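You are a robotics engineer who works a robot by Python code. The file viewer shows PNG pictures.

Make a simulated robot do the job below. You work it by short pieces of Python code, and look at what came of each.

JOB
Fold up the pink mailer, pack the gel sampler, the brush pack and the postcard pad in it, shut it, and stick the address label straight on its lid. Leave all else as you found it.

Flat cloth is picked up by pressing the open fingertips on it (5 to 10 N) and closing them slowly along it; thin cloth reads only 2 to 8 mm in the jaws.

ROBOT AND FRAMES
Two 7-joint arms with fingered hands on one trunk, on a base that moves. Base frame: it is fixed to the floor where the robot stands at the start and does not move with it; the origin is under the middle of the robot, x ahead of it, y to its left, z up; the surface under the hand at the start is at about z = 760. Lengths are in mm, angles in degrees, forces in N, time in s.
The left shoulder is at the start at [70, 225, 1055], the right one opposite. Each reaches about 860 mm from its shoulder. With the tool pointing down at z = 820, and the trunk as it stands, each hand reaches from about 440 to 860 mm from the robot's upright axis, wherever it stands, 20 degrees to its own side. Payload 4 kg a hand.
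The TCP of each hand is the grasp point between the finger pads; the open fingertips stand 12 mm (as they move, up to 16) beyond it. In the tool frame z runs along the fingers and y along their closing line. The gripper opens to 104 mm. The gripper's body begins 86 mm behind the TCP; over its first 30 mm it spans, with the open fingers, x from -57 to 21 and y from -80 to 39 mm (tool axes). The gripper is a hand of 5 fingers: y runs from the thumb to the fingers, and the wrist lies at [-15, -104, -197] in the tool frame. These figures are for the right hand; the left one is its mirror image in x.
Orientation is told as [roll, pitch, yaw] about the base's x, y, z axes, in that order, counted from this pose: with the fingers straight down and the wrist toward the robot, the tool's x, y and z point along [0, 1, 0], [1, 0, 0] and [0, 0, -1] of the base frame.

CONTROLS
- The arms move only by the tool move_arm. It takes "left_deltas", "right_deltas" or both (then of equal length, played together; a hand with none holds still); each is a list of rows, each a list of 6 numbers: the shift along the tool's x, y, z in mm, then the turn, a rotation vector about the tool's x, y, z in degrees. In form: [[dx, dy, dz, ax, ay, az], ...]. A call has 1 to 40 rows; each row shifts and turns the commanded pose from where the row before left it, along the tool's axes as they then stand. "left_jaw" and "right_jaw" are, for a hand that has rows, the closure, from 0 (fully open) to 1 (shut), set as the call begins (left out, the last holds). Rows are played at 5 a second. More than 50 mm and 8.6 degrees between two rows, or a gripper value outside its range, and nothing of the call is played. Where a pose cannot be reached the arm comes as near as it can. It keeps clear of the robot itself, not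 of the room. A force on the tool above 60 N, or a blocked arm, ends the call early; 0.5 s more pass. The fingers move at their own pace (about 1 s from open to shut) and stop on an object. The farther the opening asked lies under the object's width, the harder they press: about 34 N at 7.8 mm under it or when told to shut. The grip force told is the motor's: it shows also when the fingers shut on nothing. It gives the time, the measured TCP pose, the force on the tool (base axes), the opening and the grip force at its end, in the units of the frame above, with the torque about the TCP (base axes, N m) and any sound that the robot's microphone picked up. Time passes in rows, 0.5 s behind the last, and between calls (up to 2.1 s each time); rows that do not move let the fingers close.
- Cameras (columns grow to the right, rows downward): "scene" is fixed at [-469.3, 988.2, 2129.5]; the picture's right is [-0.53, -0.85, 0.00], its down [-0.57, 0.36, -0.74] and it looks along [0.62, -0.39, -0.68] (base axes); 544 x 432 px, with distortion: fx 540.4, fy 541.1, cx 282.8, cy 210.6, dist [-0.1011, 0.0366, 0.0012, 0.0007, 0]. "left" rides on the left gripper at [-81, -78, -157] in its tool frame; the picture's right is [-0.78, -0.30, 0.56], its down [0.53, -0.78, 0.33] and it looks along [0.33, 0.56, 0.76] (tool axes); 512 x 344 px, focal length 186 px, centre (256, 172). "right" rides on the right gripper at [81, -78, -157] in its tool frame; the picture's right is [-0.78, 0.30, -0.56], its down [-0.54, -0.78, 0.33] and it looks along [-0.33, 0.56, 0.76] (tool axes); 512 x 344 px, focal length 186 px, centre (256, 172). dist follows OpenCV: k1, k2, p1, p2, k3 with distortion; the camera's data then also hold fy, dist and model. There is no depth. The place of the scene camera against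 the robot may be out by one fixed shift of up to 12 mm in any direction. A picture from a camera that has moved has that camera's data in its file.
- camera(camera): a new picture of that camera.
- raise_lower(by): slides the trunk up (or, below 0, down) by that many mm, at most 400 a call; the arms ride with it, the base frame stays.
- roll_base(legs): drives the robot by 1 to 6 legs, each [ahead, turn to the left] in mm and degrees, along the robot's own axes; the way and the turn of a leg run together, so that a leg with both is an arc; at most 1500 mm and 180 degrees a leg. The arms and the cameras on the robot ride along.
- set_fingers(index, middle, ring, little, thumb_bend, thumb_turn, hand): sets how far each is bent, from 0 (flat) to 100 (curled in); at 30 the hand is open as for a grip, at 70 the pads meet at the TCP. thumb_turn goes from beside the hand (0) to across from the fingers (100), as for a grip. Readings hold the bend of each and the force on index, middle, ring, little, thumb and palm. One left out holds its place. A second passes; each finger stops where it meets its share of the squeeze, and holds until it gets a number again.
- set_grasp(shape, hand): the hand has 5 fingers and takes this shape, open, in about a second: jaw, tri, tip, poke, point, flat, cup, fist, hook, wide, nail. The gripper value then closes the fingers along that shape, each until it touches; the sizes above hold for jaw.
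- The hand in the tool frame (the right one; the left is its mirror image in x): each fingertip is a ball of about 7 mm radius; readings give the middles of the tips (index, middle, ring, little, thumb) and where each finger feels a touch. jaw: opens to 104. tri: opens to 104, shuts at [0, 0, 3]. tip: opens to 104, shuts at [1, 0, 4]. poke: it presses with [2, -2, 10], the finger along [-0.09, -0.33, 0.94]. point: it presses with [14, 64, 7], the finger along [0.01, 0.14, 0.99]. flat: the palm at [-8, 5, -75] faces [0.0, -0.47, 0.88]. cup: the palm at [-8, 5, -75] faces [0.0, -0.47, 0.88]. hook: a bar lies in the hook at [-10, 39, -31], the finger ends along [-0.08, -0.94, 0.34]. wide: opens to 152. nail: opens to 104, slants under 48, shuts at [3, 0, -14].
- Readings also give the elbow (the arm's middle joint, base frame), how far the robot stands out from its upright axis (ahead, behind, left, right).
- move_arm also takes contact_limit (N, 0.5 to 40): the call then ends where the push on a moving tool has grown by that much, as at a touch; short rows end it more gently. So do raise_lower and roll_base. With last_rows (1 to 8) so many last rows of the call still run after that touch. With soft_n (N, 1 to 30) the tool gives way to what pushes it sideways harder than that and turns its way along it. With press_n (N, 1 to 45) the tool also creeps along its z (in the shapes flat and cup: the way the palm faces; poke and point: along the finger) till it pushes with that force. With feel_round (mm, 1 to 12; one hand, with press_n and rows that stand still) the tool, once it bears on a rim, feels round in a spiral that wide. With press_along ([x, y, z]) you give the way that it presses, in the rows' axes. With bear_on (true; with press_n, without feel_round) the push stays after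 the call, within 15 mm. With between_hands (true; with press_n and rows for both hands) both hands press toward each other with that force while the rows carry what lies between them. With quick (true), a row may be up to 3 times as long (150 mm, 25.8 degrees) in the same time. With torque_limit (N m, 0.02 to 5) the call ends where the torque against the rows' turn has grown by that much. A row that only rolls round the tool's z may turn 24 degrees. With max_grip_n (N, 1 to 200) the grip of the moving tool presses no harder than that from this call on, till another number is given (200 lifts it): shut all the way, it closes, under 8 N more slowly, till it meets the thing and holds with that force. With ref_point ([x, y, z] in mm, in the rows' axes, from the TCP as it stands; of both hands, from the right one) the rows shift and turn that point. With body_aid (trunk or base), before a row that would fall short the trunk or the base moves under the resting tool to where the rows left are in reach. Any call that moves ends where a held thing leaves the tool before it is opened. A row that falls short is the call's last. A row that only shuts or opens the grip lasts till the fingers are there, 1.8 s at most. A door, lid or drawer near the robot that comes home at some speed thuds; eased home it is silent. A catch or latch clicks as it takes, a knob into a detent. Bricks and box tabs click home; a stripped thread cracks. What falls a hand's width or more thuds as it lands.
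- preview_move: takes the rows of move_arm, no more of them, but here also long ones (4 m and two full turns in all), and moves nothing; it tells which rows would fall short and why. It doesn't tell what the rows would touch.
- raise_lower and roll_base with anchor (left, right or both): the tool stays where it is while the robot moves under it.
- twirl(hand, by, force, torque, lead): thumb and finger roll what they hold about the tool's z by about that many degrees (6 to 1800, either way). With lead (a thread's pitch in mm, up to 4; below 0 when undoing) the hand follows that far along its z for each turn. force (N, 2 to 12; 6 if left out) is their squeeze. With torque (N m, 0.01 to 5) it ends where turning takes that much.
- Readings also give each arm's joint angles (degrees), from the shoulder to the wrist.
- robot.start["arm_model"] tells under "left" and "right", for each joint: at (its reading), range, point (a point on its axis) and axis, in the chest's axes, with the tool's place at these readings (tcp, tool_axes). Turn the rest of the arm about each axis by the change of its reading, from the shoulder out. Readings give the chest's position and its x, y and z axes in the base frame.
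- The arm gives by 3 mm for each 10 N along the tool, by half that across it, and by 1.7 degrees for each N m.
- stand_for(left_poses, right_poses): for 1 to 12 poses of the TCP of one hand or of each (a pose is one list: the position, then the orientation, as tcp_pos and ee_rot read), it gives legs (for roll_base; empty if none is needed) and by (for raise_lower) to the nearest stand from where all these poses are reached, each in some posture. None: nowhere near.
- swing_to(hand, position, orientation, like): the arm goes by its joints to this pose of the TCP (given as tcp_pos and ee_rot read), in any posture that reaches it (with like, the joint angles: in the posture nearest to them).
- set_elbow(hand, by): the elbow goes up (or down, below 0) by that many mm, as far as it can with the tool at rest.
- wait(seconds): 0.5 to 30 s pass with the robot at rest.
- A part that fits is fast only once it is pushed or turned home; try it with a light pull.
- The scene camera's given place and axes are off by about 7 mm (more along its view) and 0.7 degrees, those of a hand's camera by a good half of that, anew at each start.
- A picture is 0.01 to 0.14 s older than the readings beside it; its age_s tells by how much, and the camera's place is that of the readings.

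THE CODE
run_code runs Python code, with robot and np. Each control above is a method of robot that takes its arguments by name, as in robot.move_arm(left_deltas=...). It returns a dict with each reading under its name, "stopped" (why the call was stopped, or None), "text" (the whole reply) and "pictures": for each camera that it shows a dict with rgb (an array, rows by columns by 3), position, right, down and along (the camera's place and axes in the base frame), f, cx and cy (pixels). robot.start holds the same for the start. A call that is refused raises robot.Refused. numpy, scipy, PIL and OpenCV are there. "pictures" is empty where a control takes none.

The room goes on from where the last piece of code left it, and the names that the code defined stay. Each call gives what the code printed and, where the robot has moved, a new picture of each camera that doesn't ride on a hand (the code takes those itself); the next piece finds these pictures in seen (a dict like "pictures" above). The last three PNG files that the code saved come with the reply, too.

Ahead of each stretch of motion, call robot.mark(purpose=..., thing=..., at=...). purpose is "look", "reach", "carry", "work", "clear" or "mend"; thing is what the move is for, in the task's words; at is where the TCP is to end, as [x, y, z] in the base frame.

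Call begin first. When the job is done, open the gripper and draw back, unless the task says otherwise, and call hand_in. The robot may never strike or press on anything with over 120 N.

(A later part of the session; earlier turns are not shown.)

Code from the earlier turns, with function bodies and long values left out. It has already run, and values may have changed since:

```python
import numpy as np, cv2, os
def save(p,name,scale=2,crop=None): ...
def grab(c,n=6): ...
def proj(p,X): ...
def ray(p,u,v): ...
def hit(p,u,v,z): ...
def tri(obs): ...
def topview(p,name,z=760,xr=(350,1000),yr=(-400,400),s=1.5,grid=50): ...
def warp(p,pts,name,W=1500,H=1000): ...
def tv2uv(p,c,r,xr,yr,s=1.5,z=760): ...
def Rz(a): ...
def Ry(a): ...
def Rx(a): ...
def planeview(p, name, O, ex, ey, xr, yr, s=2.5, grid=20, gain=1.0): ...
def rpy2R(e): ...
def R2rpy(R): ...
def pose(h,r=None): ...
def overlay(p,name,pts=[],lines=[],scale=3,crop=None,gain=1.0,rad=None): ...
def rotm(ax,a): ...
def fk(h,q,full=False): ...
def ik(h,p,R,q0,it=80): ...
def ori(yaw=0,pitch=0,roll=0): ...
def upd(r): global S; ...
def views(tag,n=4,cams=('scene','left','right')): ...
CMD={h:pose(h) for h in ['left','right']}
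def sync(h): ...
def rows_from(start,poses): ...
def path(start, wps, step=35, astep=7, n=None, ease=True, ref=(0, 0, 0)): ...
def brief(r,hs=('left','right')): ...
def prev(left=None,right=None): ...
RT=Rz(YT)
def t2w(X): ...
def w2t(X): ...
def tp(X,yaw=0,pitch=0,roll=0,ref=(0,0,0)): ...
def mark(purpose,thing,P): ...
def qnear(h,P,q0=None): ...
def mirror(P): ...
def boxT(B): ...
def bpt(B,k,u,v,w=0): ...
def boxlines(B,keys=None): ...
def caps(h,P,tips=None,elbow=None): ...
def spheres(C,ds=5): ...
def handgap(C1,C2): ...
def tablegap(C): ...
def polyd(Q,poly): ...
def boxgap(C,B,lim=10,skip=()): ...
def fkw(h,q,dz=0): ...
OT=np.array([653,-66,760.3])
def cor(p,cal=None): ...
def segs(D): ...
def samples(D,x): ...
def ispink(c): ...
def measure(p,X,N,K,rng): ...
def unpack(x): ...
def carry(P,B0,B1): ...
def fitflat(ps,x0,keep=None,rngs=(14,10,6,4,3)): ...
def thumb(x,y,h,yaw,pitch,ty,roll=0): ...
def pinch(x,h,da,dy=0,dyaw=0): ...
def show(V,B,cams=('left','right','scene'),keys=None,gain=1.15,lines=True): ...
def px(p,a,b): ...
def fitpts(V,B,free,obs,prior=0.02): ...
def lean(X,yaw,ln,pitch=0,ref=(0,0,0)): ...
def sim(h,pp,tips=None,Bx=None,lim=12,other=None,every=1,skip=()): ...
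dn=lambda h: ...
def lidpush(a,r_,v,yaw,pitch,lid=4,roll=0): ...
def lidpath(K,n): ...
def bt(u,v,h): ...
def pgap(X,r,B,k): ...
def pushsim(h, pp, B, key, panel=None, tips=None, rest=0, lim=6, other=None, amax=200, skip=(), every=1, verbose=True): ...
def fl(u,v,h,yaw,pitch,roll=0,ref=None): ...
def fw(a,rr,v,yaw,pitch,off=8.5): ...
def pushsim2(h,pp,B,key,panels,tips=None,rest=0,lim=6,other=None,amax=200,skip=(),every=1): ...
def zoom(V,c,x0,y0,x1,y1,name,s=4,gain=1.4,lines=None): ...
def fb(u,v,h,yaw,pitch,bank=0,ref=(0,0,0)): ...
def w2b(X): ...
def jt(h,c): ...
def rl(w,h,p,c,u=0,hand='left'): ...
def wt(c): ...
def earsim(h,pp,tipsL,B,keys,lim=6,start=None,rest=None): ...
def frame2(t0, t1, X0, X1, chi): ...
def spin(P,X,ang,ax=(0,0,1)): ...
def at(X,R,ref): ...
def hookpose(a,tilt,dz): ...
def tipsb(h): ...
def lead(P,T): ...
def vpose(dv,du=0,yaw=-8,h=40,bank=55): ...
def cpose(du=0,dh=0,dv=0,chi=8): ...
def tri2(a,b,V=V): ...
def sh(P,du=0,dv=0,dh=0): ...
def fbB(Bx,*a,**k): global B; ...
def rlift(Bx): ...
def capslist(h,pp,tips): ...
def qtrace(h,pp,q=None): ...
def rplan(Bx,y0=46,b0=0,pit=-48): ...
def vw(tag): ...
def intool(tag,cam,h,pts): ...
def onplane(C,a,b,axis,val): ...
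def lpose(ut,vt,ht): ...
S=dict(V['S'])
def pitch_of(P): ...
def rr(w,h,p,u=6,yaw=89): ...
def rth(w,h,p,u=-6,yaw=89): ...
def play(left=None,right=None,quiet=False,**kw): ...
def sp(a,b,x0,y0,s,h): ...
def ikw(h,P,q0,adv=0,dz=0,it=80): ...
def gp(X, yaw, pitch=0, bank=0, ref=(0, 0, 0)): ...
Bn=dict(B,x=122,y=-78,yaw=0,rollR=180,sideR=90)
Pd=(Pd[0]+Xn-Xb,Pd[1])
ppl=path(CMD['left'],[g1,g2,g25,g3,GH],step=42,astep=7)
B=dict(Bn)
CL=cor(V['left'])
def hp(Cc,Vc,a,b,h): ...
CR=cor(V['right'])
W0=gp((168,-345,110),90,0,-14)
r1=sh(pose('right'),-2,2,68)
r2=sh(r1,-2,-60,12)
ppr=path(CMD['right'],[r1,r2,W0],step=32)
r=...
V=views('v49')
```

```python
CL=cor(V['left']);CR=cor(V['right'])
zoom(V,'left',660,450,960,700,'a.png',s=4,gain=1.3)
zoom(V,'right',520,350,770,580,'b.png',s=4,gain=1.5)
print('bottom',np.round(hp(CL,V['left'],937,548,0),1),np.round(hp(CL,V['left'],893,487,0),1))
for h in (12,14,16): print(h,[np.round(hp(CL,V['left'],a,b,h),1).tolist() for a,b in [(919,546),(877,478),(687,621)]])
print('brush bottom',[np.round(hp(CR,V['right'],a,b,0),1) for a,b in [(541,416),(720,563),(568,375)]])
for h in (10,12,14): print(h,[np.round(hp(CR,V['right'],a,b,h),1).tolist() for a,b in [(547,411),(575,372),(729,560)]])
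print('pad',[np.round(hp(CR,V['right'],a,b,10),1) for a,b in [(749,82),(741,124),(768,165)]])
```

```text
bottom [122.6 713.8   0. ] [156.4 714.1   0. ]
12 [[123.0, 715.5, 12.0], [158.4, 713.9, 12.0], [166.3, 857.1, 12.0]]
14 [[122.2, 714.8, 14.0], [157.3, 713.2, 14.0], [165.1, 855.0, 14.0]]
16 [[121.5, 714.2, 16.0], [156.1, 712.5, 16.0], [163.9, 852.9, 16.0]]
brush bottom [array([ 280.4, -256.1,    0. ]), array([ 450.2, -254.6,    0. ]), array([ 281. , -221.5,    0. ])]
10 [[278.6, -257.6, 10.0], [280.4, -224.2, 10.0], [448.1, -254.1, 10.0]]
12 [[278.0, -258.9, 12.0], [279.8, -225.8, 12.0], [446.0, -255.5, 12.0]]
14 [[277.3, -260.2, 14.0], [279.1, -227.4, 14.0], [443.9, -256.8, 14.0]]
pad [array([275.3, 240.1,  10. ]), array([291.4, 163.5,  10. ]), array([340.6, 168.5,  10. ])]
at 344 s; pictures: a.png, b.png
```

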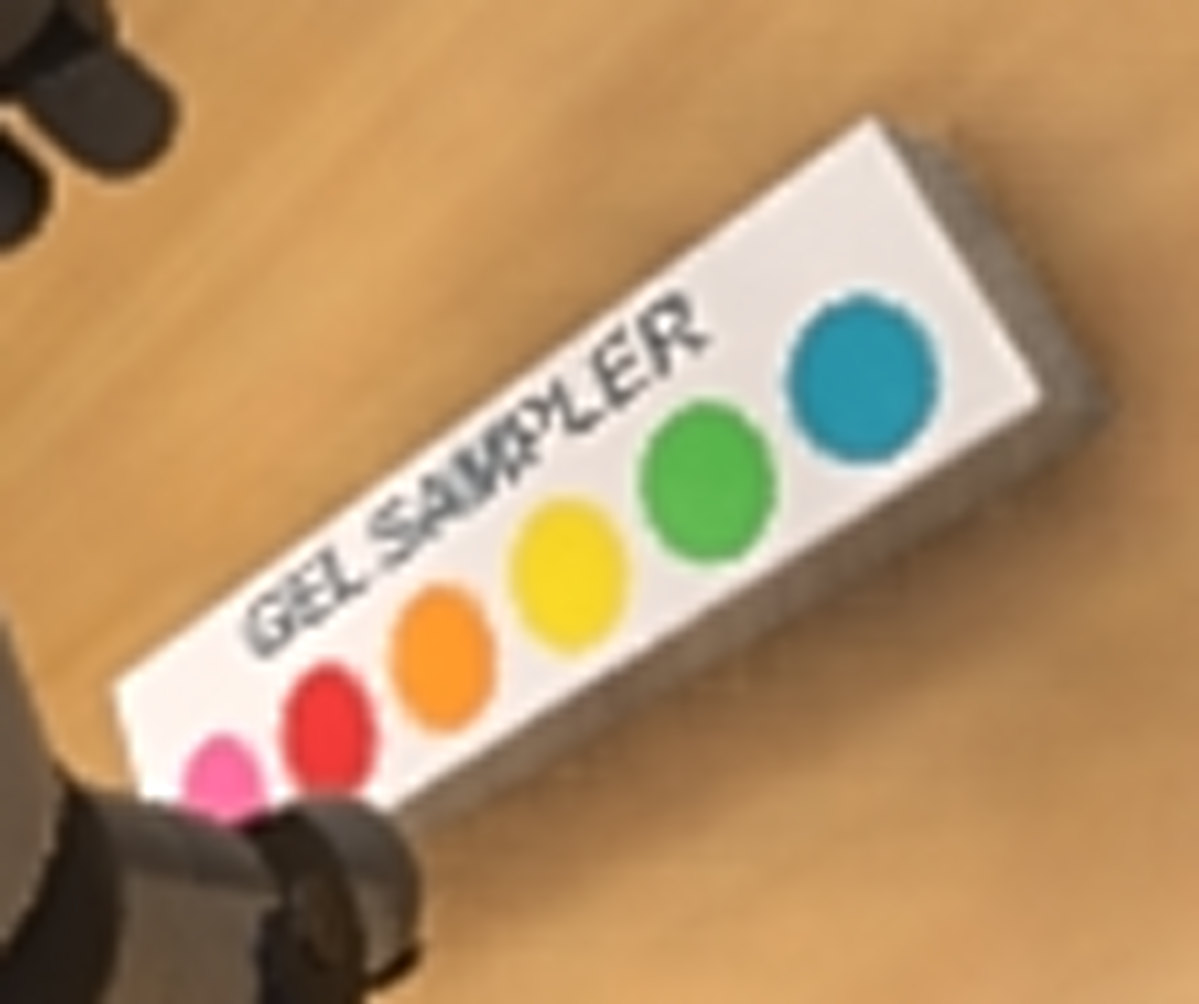

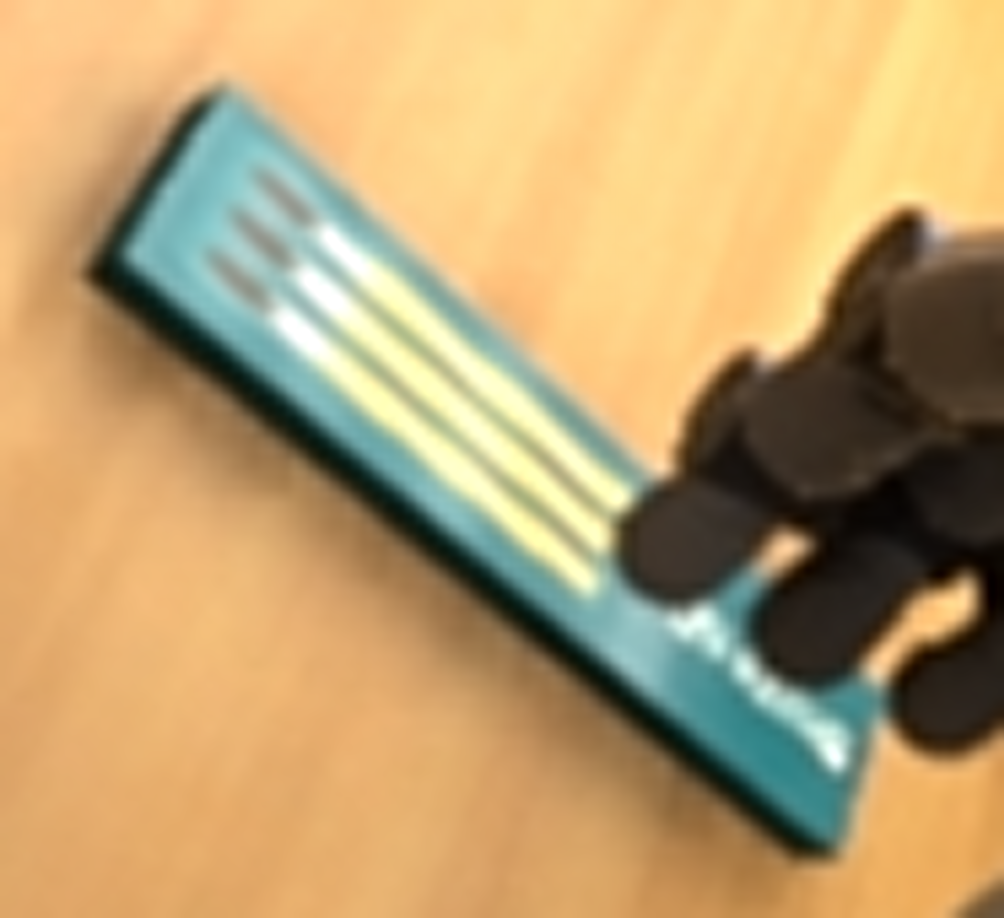

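```python
GEL=gp((143.7,783,14.2),-3,-2,16)
ppl=path(CMD['left'],[(GEL[0]+RT@np.array([0,-2,28.]),GEL[1]),GEL],step=18)
sim('left',ppl[-2:],None,None);prev(left=ppl)
mark('reach','gel sampler',GEL)
r=play(left=ppl+[GEL])
print([np.round(w2t(pose('left')[0]+pose('left')[1]@np.array(t)),1).tolist() for t in S['left_fingertips']])
V=views('v50',cams=('left',));show(V,B,cams=('left',),lines=False)
```

```text
0 [144 783  20] [ 35  61  -8  31  78 -50 -66] e0 tab 7.9 f0  
1 [144 783  14] [ 36  60  -7  30  77 -50 -67] e0 tab 2.2 f0  
preview 7 rows: every row is in reach
left fingertips at the last pose, as now bent (base frame): [[598.0, 728.0, 771.0], [595.0, 744.0, 776.0], [591.0, 758.0, 784.0], [590.0, 768.0, 801.0], [520.0, 714.0, 771.0]]
t 345.9 stopped None
  left tcp [559.5 723.8 774.5] T [144.2 782.1  14.2] err [ 0.5 -0.9  0. ] 0.5 F [-0.1 -0.7  0.5] w 64.4 ff [0.0, 0.0, 0.1, 0.1, 0.1, 0.0] q [35, 60, -7, 32, 77, -49, -66]
  right tcp [1058.8 -297.7  872.6] T [ 319.1 -341.3  112.3] err [-0.3 -0.7  2.4] 0.1 F [ 0.3 -0.5  0.6] w 61.7 ff [0.1, 0.0, 0.1, 0.0, 0.0, 0.0] q [82, 44, -88, 44, -53, 74, 78]
   left joints allow a turn about the tool's z of [0.0, -20.0]
[[183.5, 775.1, 9.6], [184.4, 792.0, 15.3], [184.3, 806.7, 24.1], [187.3, 815.9, 40.7], [105.0, 785.7, 9.5]]
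at 346 s; pictures: scene, a.png
```

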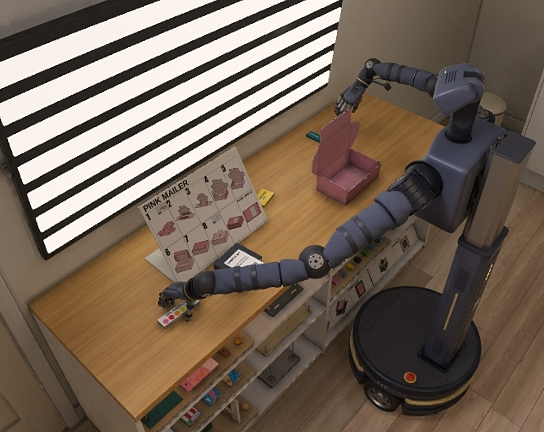

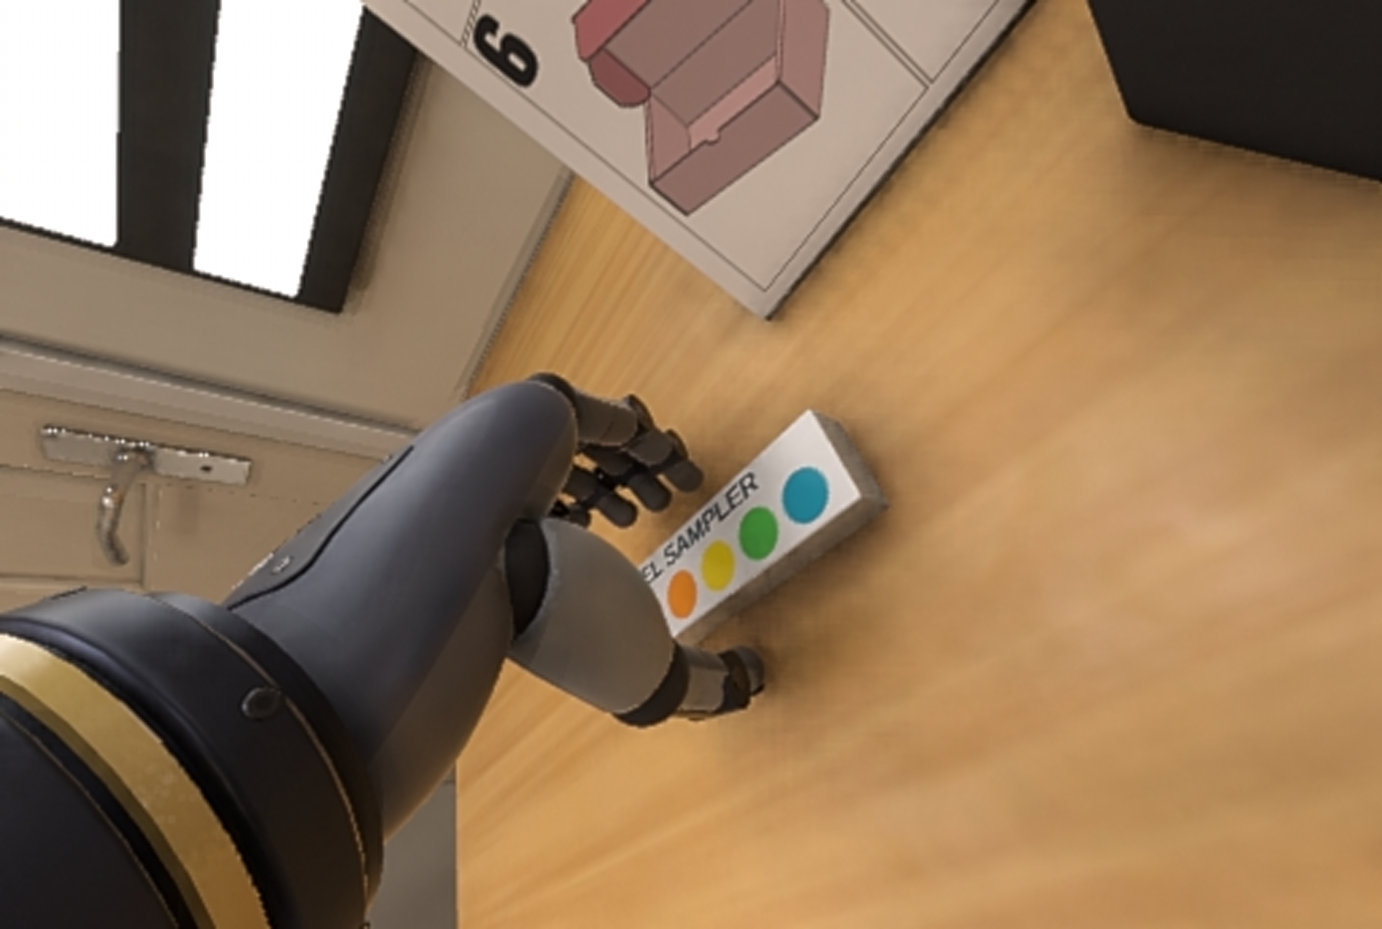

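```python
GEL2=gp((143.7,783,13.2),-3,-0.5,15)
mark('reach','gel sampler',GEL2)
r=play(left=[GEL2]*5,left_jaw=1.0,max_grip_n=15)
print([np.round(w2t(pose('left')[0]+pose('left')[1]@np.array(t)),1).tolist() for t in S['left_fingertips']])
V=views('v51',cams=('left',));show(V,B,cams=('left',),lines=False)
```

```text
t 347.4 stopped None
  left tcp [559.  723.1 774.7] T [143.5 781.6  14.4] err [-0.2 -1.4  1.2] 0.2 F [ 0.6 -0.3  0. ] w 30.9 ff [1.2, 1.2, 0.3, 0.0, 2.1, 0.1] q [39, 59, -9, 28, 75, -51, -66]
  right tcp [1058.8 -297.7  872.7] T [ 319.1 -341.3  112.4] err [-0.3 -0.7  2.5] 0.1 F [ 0.1 -0.  -0.1] w 61.7 ff [0.0, 0.0, 0.0, 0.0, 0.0, 0.0] q [82, 44, -88, 44, -53, 74, 78]
   left_mean force [0.01, -0.15, 0.21]
   left_touch [[-5.3, 16.8, 5.7], [11.2, 16.3, 3.7], None, None, [0.3, -20.1, 3.9]]
   right_mean force [0.01, 0.14, 0.26]
   left joints allow a turn about the tool's z of [0.0, -120.0]
[[164.8, 775.3, 8.2], [166.5, 791.6, 14.0], [163.9, 807.7, 22.2], [164.7, 818.4, 37.3], [117.2, 783.7, 11.7]]
at 347 s; pictures: scene, a.png
```

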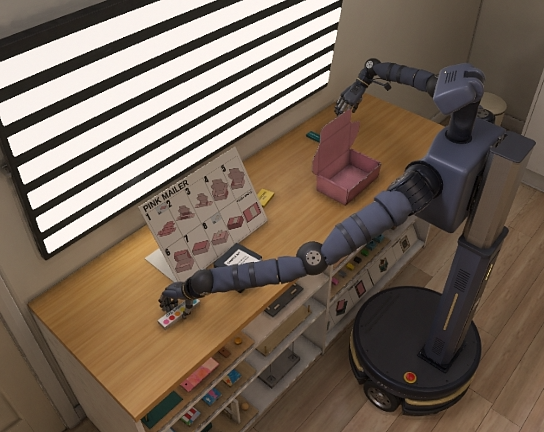

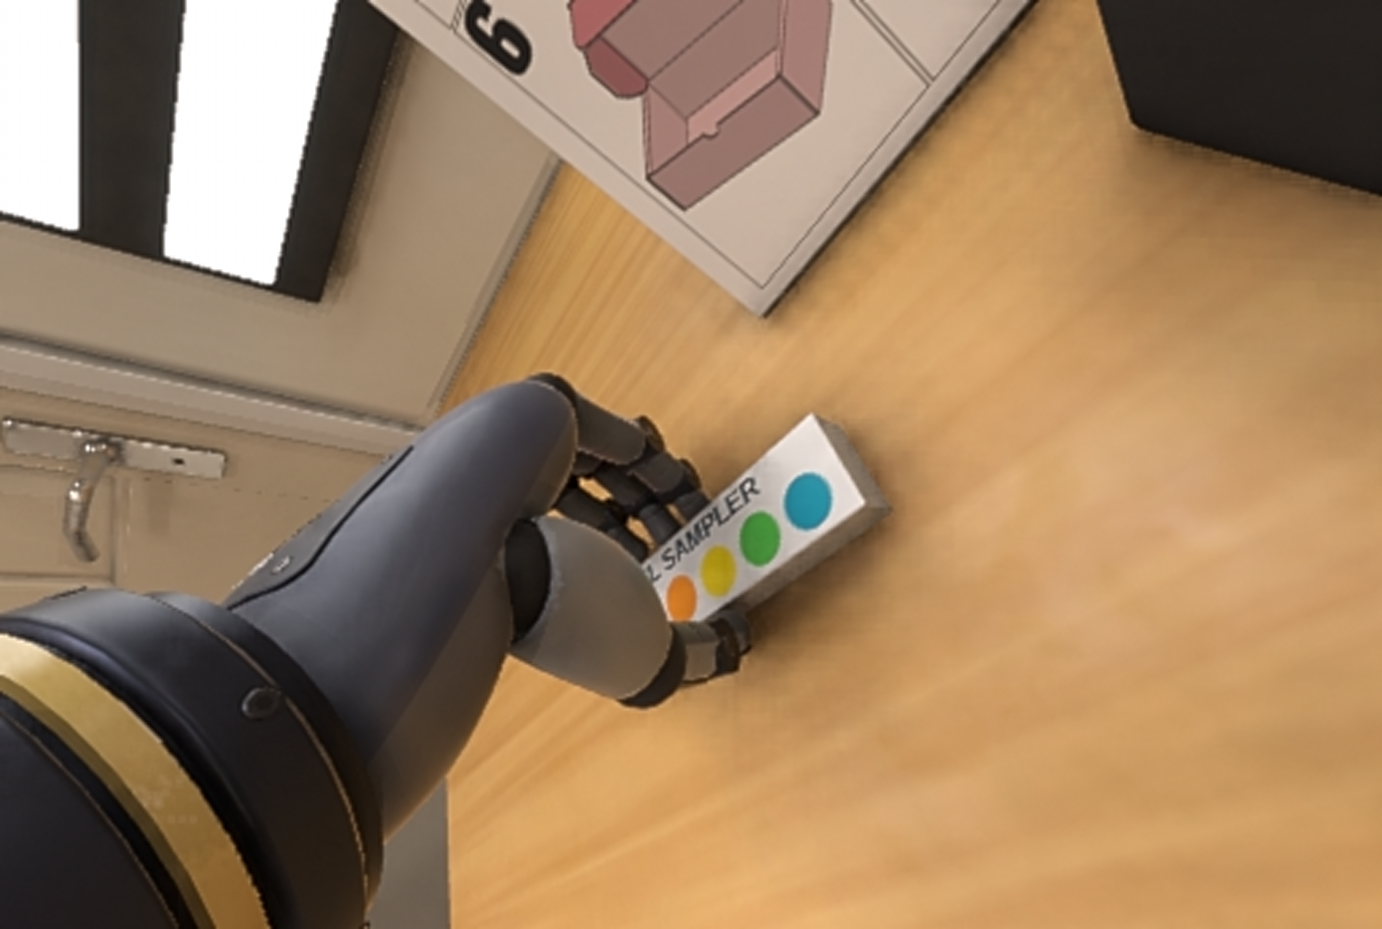

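```python
Pg=pose('left');Tg=(t2w([143.0,784.9,7]),RT@Rz(-3))
GREL=(Pg[1].T@(Tg[0]-Pg[0]),Pg[1].T@Tg[1])
def holdpose(REL,X,yaw=0,roll=0,pitch=0):
    Ro=RT@Rz(yaw)@Ry(pitch)@Rx(roll);R=Ro@REL[1].T;return t2w(X)-R@REL[0],R
B.update(wingL=22,wingR=3)
hv=holdpose(GREL,bt(10,0,112),B['yaw'])
wps=[holdpose(GREL,(138,775,60),-3),holdpose(GREL,(112,700,145),-3),holdpose(GREL,(92,480,160),-2),holdpose(GREL,(85,200,145),-1),holdpose(GREL,(103,20,122),0),hv]
ppl=path(CMD['left'],wps,step=40);print(len(ppl))
BR=gp((362,-238.7,12.4),90.9,-2.5,-16)
BH=(BR[0]+RT@np.array([-4,-8,34.]),BR[1])
ppr=[CMD['right']]*12+path(CMD['right'],[(BH[0]+RT@np.array([-10,-25,30.]),BH[1]),BH],step=14);print(len(ppr))
sim('left',ppl,None,B,lim=25,every=2)
PLACE=holdpose(GREL,bt(21,0,9.5),B['yaw']);sim('left',[hv,PLACE],None,B,lim=25)
sim('right',ppr[12:]+[BR],None,B,lim=25,every=3)
prev(left=ppl,right=ppr)
```

```text
28
24
0 [143 781  28] [ 37  61  -8  31  75 -53 -63] e0 tab 14.9 f0  
2 [135 762  89] [ 24  69  -4  51  77 -56 -47] e0 tab 76 f0  
4 [117 712 147] [ -8  79  18  74  80 -56 -29] e0 tab 133.2 f0  
6 [103 651 159] [-18  71  34  91  68 -65 -18] e0 tab 145.4 f0  
8 [ 97 577 165] [-19  68  35 107  60 -71  -5] e0 tab 151.2 f0  
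10 [ 94 500 167] [-18  69  29 120  55 -75  11] e0 tab 153.8 f0  
12 [ 90 427 167] [-12  78  16 130  51 -75  30] e0 tab 153.3 f0  
14 [ 86 354 164] [ 22  72 -19 136  44 -89  40] e0 tab 150.3 f0  
16 [ 85 282 159] [  41   59  -40  140   37 -102   49] e0 tab 145.5 f0  
18 [ 85 209 153] [  57   48  -60  138   35 -110   61] e0 tab 140 f0  
20 [ 89 137 146] [  72   35  -80  133   39 -112   77] e0 tab 132.5 f0  
22 [ 96  65 136] [  85   22  -94  123   47 -107   91] e0 tab 122.3 f0  
24 [109  -5 127] [  93    8 -102  111   54 -100   98] e0 tab 113.6 f0  
26 [128 -68 121] [  95   -4 -105   97   58  -95   97] e0 tab 107.3 f0 lid/f1p:23.7 
27 [133 -81 119] [  95   -6 -105   93   59  -94   96] e0 tab 106 f0 lid/f1p:18.7 lid/f1:21 lid/f2p:21.9 lid/f0p:23 lid/f2:24.2 
0 [133 -81 119] [  46  -13  -59   93   -7 -114   48] e20 tab 106 f0 lid/f1p:18.7 lid/f1:21 lid/f2p:21.9 lid/f0p:23 lid/f2:24.2 
1 [144 -81  17] [  39   -9  -64   85   -9 -104   54] e0 tab 3.5 f0 base/f0:2.5 base/thumb:6 base/f1:8.3 base/f2:16.5 back/f1p:6 back/f1:8.3 back/f0p:9.2 back/f2p:10.3 back/f0:11.5 back/f2:12.6 back/f3p:18.9 back/f3:21.2 lid/f1p:15.9 lid/f2p:16.2 lid/f2:18.6 lid/f3p:19.2 lid/f1:19.9 lid/f0p:21 lid/f3:21.5 lid/palm:24.3 
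0 [ 321 -336  109] [ 82  42 -86  42 -54  74  78] e0 tab 96.9 f0  
3 [ 334 -306   98] [ 79  39 -83  41 -56  72  78] e0 tab 86.7 thumb  
6 [ 345 -278   81] [ 77  35 -81  38 -57  71  77] e0 tab 69 thumb  
9 [ 355 -255   58] [ 75  30 -79  33 -58  69  75] e0 tab 45.8 thumb  
12 [ 362 -239   12] [ 72  21 -76  17 -58  70  67] e0 tab 0 thumb  
preview 28 rows: every row is in reach
left fingertips at the last pose, as now bent (base frame): [[825.0, -104.0, 876.0], [820.0, -88.0, 880.0], [815.0, -74.0, 888.0], [810.0, -64.0, 904.0], [778.0, -113.0, 878.0]]
right fingertips at the last pose, as now bent (base frame): [[1049.0, -162.0, 805.0], [1065.0, -156.0, 810.0], [1080.0, -151.0, 817.0], [1090.0, -145.0, 834.0], [1081.0, -234.0, 804.0]]
at 347 s; pictures: scene
```

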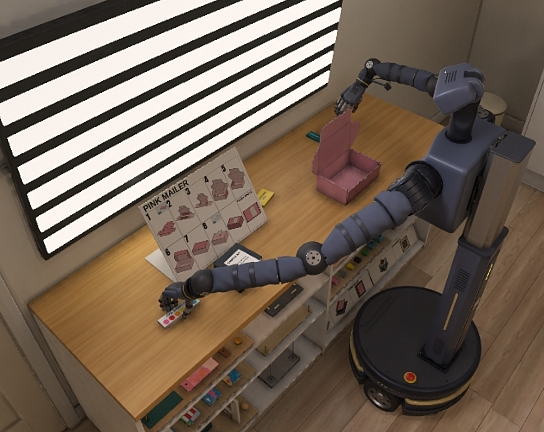

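```python
hv=holdpose(GREL,bt(12,0,100),B['yaw'],roll=-7,pitch=-5)
wps=[holdpose(GREL,(138,775,60),-3),holdpose(GREL,(116,700,140),-3),holdpose(GREL,(110,480,150),-3,roll=-6,pitch=-3),holdpose(GREL,(112,220,128),-4,roll=-12,pitch=-5),holdpose(GREL,(112,30,112),-2,roll=-10,pitch=-5),hv]
ppl=path(CMD['left'],wps,step=40);print(len(ppl))
sim('left',ppl,None,B,lim=25,every=2)
def itemcaps(P,REL,L,W,H):
    c=P[0]+P[1]@REL[0];R=P[1]@REL[1];return [('item',c+R@np.array([x,-L/2+H/2,0]),c+R@np.array([x,L/2-H/2,0]),H/2+1) for x in (-W/2+H/2,0,W/2-H/2)]
print([boxgap(itemcaps(P,GREL,140,35,14),B,22) for P in ppl[18:]])
prev(left=ppl,right=ppr)
```

```text
27
0 [143 781  29] [ 37  61  -8  32  75 -53 -63] e0 tab 15.5 f0  
2 [135 760  91] [ 23  69  -4  52  77 -56 -46] e0 tab 78 f0  
4 [119 705 145] [-10  79  19  75  79 -56 -28] e0 tab 131.9 f0  
6 [108 640 153] [-17  71  33  92  69 -64 -17] e0 tab 139.8 f0  
8 [108 562 156] [-17  67  32 106  63 -68  -4] e0 tab 144.1 f0  
10 [110 483 158] [-15  68  26 118  58 -70  11] e0 tab 146 f0  
12 [110 409 155] [ -8  74  12 127  53 -69  28] e0 tab 143.5 thumb  
14 [111 334 148] [ 16  71 -16 133  45 -75  41] e0 tab 136.2 thumb  
16 [112 260 140] [ 29  58 -31 136  36 -87  48] e0 tab 127.7 thumb  
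18 [112 185 133] [ 40  46 -46 136  28 -96  56] e0 tab 120.9 thumb  
20 [110 110 127] [  50   34  -61  132   22 -105   65] e0 tab 114.9 thumb  
22 [111  36 121] [  59   21  -74  124   22 -109   75] e0 tab 108.4 thumb  
24 [123 -37 113] [  68    8  -83  110   26 -108   84] e0 tab 100.6 thumb  
26 [134 -80 108] [  75    0  -90  100   33 -104   90] e0 tab 95.5 thumb lid/f1p:20.8 lid/f1:23.1 lid/f2p:24.4 lid/f0p:24.7 
['', '', '', '', '', 'sideL/item:19 spineL/item:18.2 innerL/item:20.3', 'earBL/item:21.5 sideL/item:13.6 spineL/item:10.9 innerL/item:11.9', '', '']
preview 27 rows: every row is in reach
left fingertips at the last pose, as now bent (base frame): [[827.0, -103.0, 866.0], [822.0, -87.0, 868.0], [815.0, -72.0, 875.0], [809.0, -61.0, 888.0], [779.0, -112.0, 863.0]]
right fingertips at the last pose, as now bent (base frame): [[1049.0, -162.0, 805.0], [1065.0, -156.0, 810.0], [1080.0, -151.0, 817.0], [1090.0, -145.0, 834.0], [1081.0, -234.0, 804.0]]
at 347 s; pictures: scene
```

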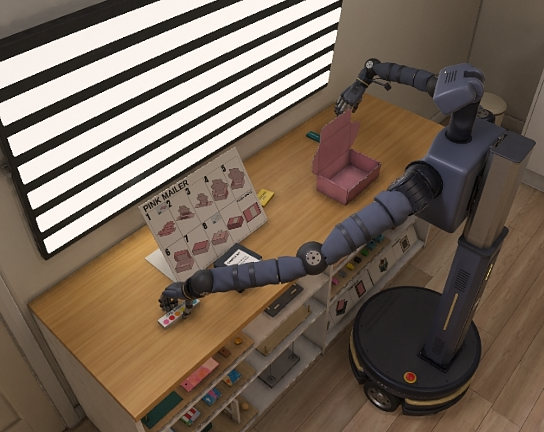

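```python
mark('carry','gel sampler',wps[0])
r=play(left=path(CMD['left'],[wps[0]],step=18))
V=views('v52',cams=('left',));show(V,B,cams=('left',),lines=False)
def itemlines(P,REL,L,W,H):
    c=P[0]+P[1]@REL[0];R=P[1]@REL[1];return [[c+R@np.array([x*W/2,y*L/2,z*H/2]) for x,y in ((1,1),(1,-1),(-1,-1),(-1,1),(1,1))] for z in (1,-1)]
overlay(cor(V['left']),'a.png',lines=itemlines(pose('left'),GREL,140,35,14),scale=2.7)
```

```text
t 348.9 stopped None
  left tcp [557.4 711.  829.3] T [138.4 770.5  69. ] err [-0.1 -1.2  1.6] 0.0 F [ 0.8 -0.1  0.1] w 29.7 ff [8.5, 4.1, 2.3, 0.0, 14.1, 0.0] q [28, 66, -6, 45, 76, -55, -52]
  right tcp [1058.7 -297.6  872.8] T [ 319.1 -341.2  112.5] err [-0.4 -0.6  2.6] 0.1 F [ 0.  -0.3  0.6] w 61.7 ff [0.0, 0.1, 0.0, 0.0, 0.0, 0.0] q [82, 44, -88, 44, -53, 74, 78]
   left_touch [[-6.7, 17.7, 4.5], [9.2, 16.7, 4.2], [28.2, 16.8, 7.3], None, [-1.6, -19.0, 3.5]]
   left joints allow a turn about the tool's z of [20.0, -130.0]
at 349 s; pictures: scene, a.png
```

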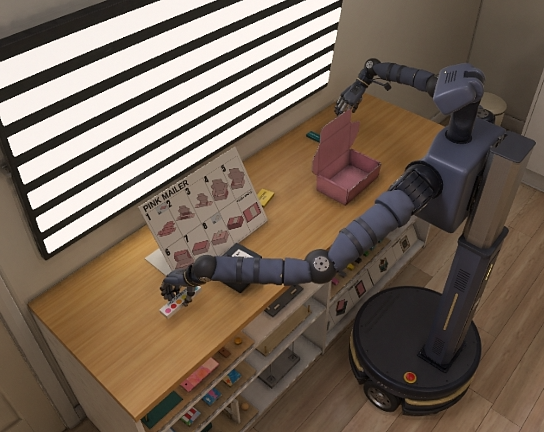

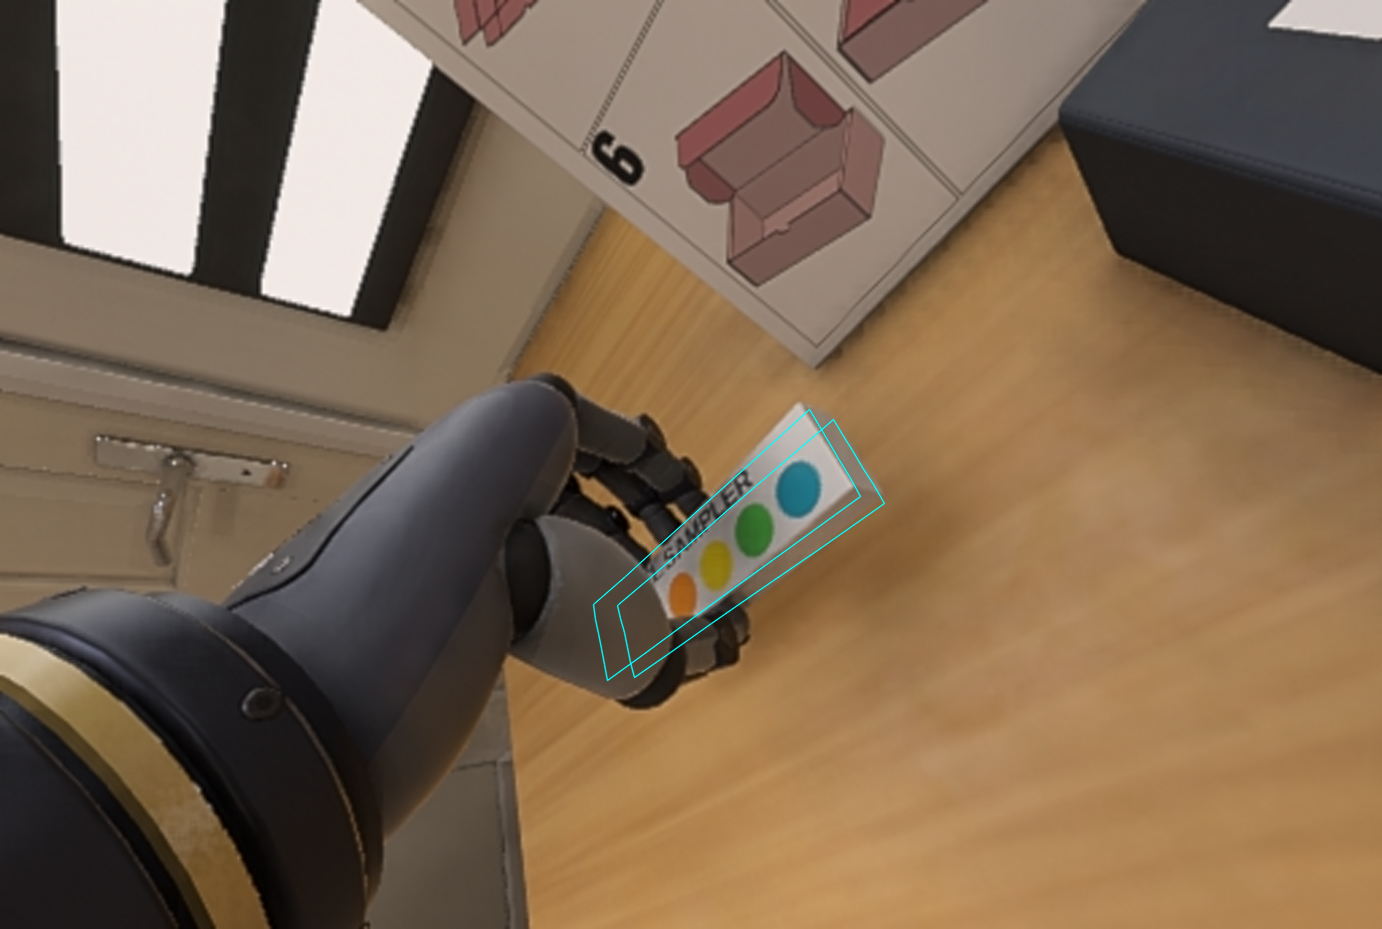

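```python
hv=holdpose(GREL,bt(12,0,104),B['yaw'],roll=-6,pitch=-5)
wps2=[holdpose(GREL,(118,715,142),-3),holdpose(GREL,(110,480,152),-3,roll=-5,pitch=-3),holdpose(GREL,(112,220,136),-4,roll=-10,pitch=-5),holdpose(GREL,(112,20,124),-2,roll=-9,pitch=-5),hv]
ppl=path(CMD['left'],wps2,step=40)
ppr=[CMD['right']]*10+path(CMD['right'],[(BH[0]+RT@np.array([-10,-25,30.]),BH[1]),BH],step=14)
p=prev(left=ppl,right=ppr)
if 'every row' in p['text']:
    mark('carry','gel sampler',hv)
    r=play(left=ppl,right=ppr)
V=views('v53');show(V,B)
overlay(cor(V['left']),'a.png',lines=itemlines(pose('left'),GREL,140,35,14)+boxlines(B),scale=2.7)
```

```text
preview 26 rows: every row is in reach
left fingertips at the last pose, as now bent (base frame): [[827.0, -103.0, 870.0], [822.0, -87.0, 873.0], [812.0, -73.0, 879.0], [807.0, -61.0, 893.0], [782.0, -112.0, 867.0]]
right fingertips at the last pose, as now bent (base frame): [[1049.0, -162.0, 805.0], [1065.0, -156.0, 810.0], [1080.0, -151.0, 817.0], [1090.0, -145.0, 834.0], [1081.0, -234.0, 804.0]]
t 354.7 stopped None
  left tcp [ 804.2 -105.9  873.2] T [132.6 -82.8 112.9] err [-1.4 -2.4  1.2] 0.3 F [-0.3  0.1  0.1] w 28.1 ff [8.2, 4.3, 1.4, 0.0, 13.8, 0.0] q [61, -2, -78, 99, 17, -111, 75]
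  right tcp [1066.5 -195.7  809.4] T [ 356.7 -246.2   49.1] err [-1.3  0.5  2.7] 0.3 F [0. 0. 0.] w 61.7 ff [0.0, 0.0, 0.1, 0.0, 0.0, 0.0] q [76, 29, -86, 32, -52, 67, 74]
   left_touch [[-7.3, 16.4, 4.6], [11.1, 15.6, 3.7], [27.9, 15.8, 6.6], None, [-1.8, -19.1, 2.9]]
   left joints allow a turn about the tool's z of [180.0, -60.0]
   right joints allow a turn about the tool's z of [50.0, -10.0]
at 355 s; pictures: scene, b.png, c.png, a.png
```

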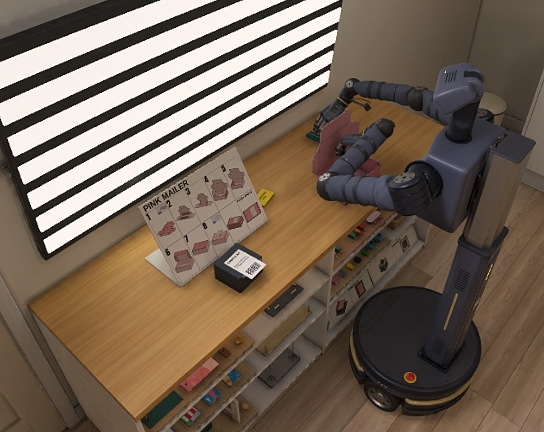

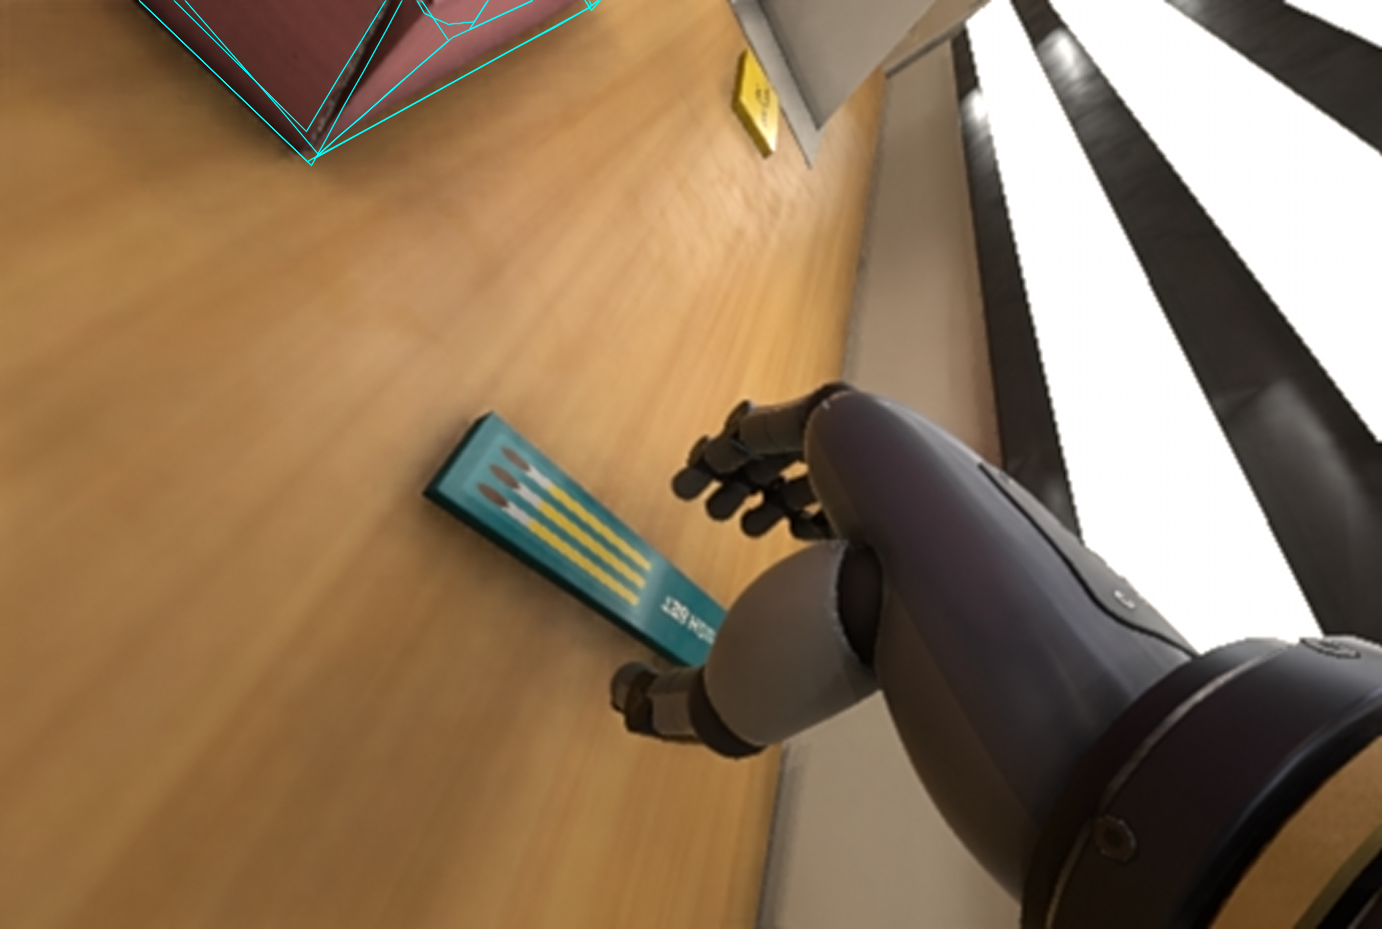

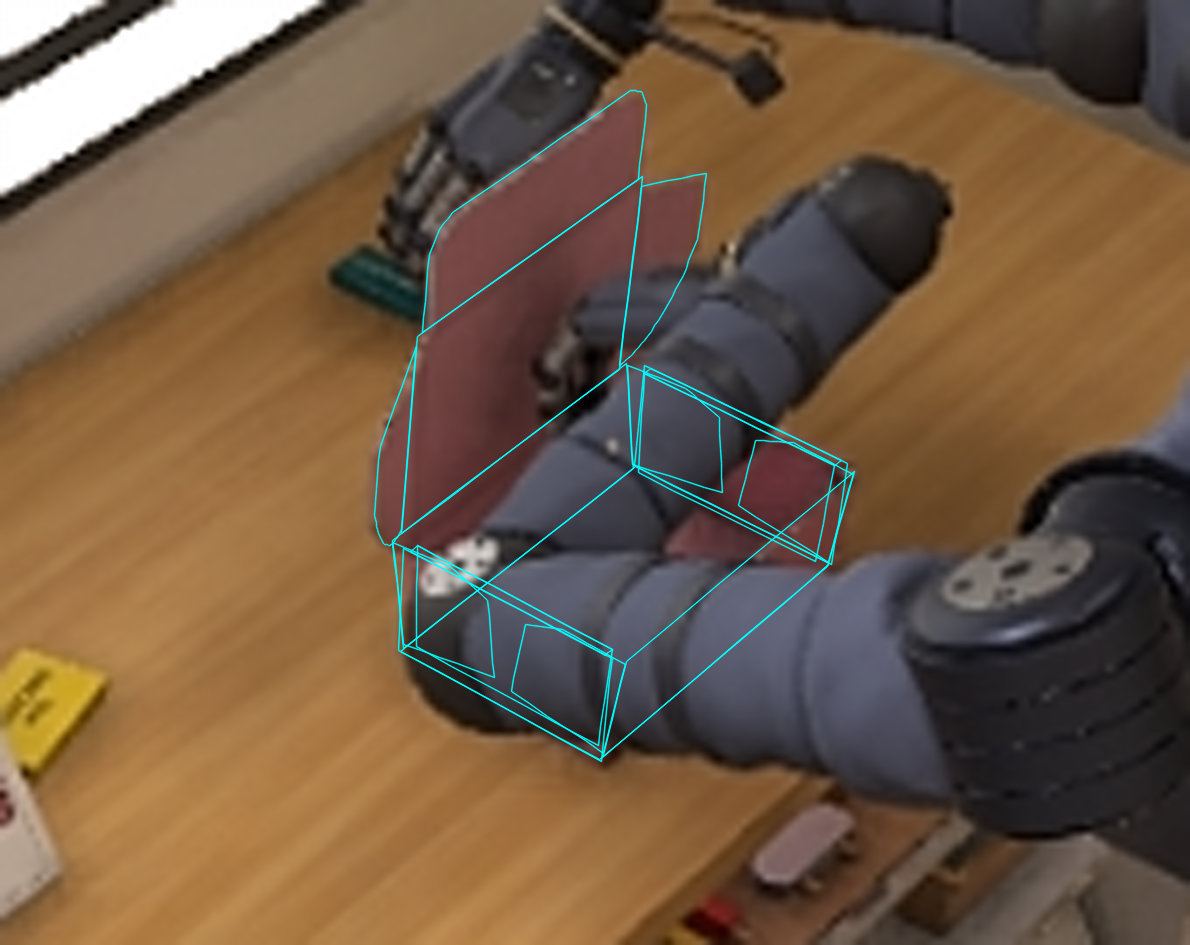

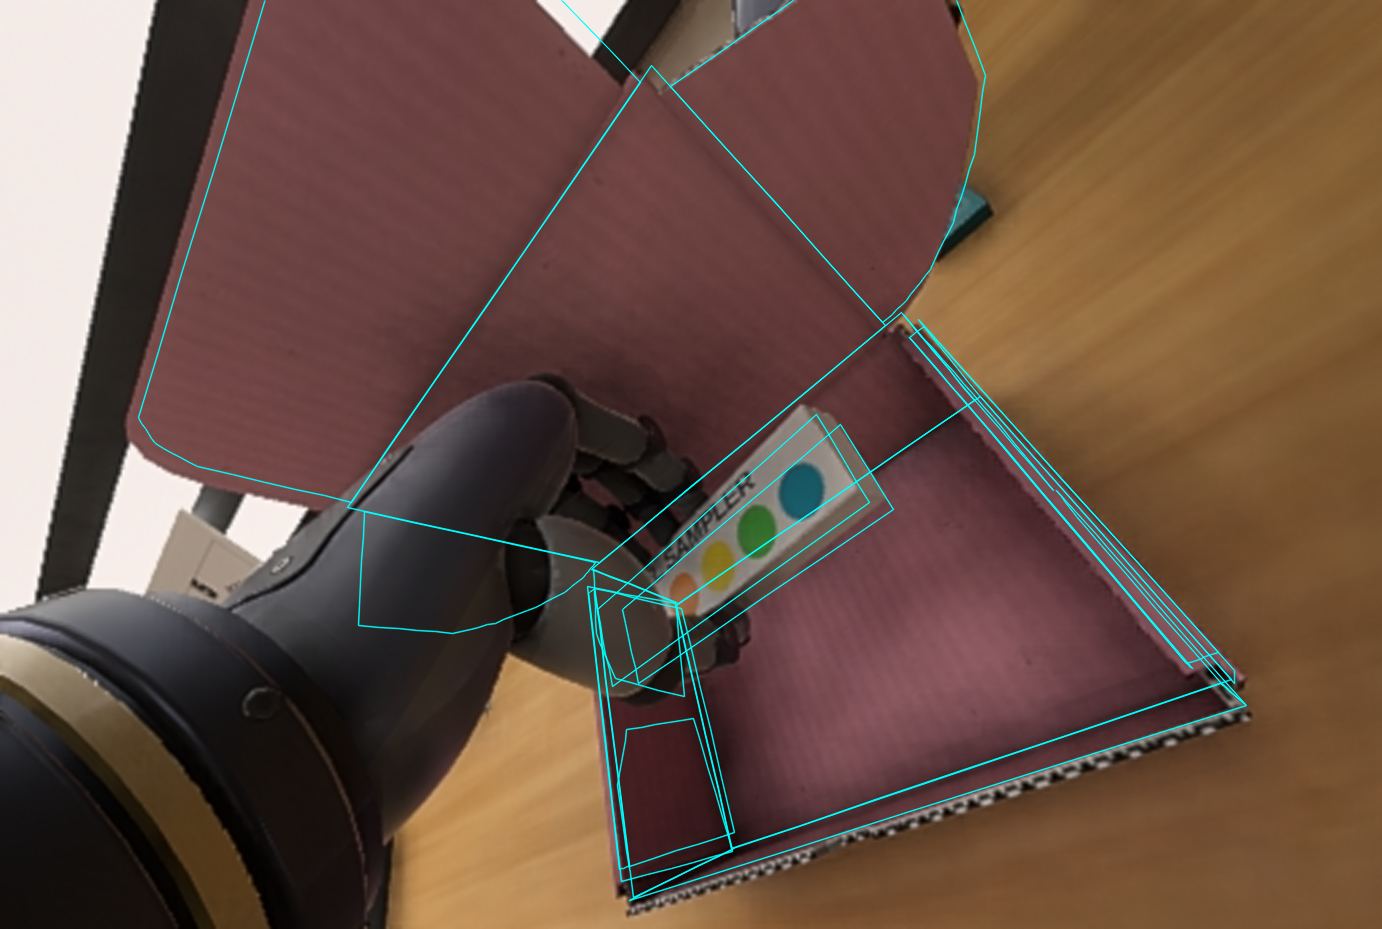

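```python
obs=[('left','front',-142.4,-109.8,1250,715),('left','front',-142.4,109.8,628,911),('left','back',141.4,-109.8,895,326),('left','lid',275.5,-102,634,73),('left','sideR',-70.3,-186,1245,683),('left','sideL',-70.3,186,618,893),('left','wingR',202,-165,978,80),
('right','base',69,-112.7,305,162)]
B=fitpts(V,B,['x','y','yaw','front','back','lid','wingR'],obs)
CR=cor(V['right'])
print('brush bottom',[np.round(hp(CR,V['right'],a,b,0),1) for a,b in [(423,493),(480,418),(680,668)]])
for h in (8,10,12): print(h,[np.round(hp(CR,V['right'],a,b,h),1).tolist() for a,b in [(435,490),(493,412),(692,664),(725,608)]])
zoom(V,'right',400,390,740,690,'b.png',s=3.5,gain=1.7)
PLACE=holdpose(GREL,bt(21,2,9.5),B['yaw'],roll=1.5)
ppl=path(CMD['left'],[holdpose(GREL,bt(17,2,55),B['yaw'],roll=-1,pitch=-2),holdpose(GREL,bt(21,2,20),B['yaw'],roll=1.5)],step=22)
sim('left',ppl+[PLACE],None,B,lim=14);prev(left=ppl+[PLACE])
```

```text
{'x': 118.6, 'y': -76.4, 'yaw': 0.5, 'front': 84.3, 'back': 83.2, 'lid': 4.7, 'wingR': 1.8} res [-0.4, 0.0, 0.4, 0.4, 2.7, -1.0, 3.3, -0.8, -2.2, -0.3, 1.1, 0.8, -0.2, 0.4, 0.0, -3.9]
brush bottom [array([ 279.3, -256.8,    0. ]), array([ 279.5, -221.1,    0. ]), array([ 422.8, -255.9,    0. ])]
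8 [[279.7, -256.9, 8.0], [280.0, -220.5, 8.0], [421.4, -254.2, 8.0], [434.7, -218.7, 8.0]]
10 [[279.2, -257.7, 10.0], [279.4, -221.7, 10.0], [419.1, -255.1, 10.0], [432.3, -220.0, 10.0]]
12 [[278.7, -258.5, 12.0], [278.9, -223.0, 12.0], [416.9, -255.9, 12.0], [429.9, -221.3, 12.0]]
0 [134 -80 105] [  64   -1  -80   99   20 -110   78] e0 tab 93.2 thumb  
1 [135 -79  93] [  66   -1  -84   97   24 -108   81] e0 tab 80.9 thumb  
2 [135 -78  77] [  68   -2  -88   94   27 -106   83] e0 tab 65.7 thumb  
3 [136 -77  62] [  69   -3  -92   92   30 -104   85] e0 tab 49.7 f0  
4 [138 -77  46] [  70   -3  -95   89   32 -102   86] e0 tab 33.7 f0 back/f1p:13 back/f0p:13.6 lid/f1p:11.6 lid/f0p:13.2 lid/f1:13.9 
5 [139 -77  34] [  71   -4  -97   87   33 -100   87] e0 tab 20.9 f0 back/f1p:8.4 back/f0p:9.7 back/f1:10.7 back/f0:12 back/f2p:12.1 lid/f1p:9.4 lid/f1:11.7 lid/f2p:12 lid/f0p:12.5 
6 [140 -78  27] [ 71  -5 -98  86  35 -99  87] e0 tab 14.4 f0 base/f0:13.4 back/f1p:6.5 back/f0p:7.8 back/f1:8.8 back/f2p:10.1 back/f0:10.1 back/f2:12.4 lid/f1p:10.6 lid/f2p:11 lid/f1:13 lid/f2:13.3 lid/f0p:13.9 
7 [140 -78  17] [ 71  -5 -99  85  34 -98  88] e0 tab 3.9 f0 base/f0:2.9 base/thumb:5.5 base/f1:7.4 back/f1p:5.2 back/f0p:6.6 back/f1:7.5 back/f2p:8.9 back/f0:8.9 back/f2:11.2 
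preview 8 rows: every row is in reach
left fingertips at the last pose, as now bent (base frame): [[831.0, -99.0, 772.0], [826.0, -83.0, 777.0], [818.0, -70.0, 786.0], [815.0, -59.0, 802.0], [786.0, -107.0, 774.0]]
at 355 s; pictures: scene, b.png
```

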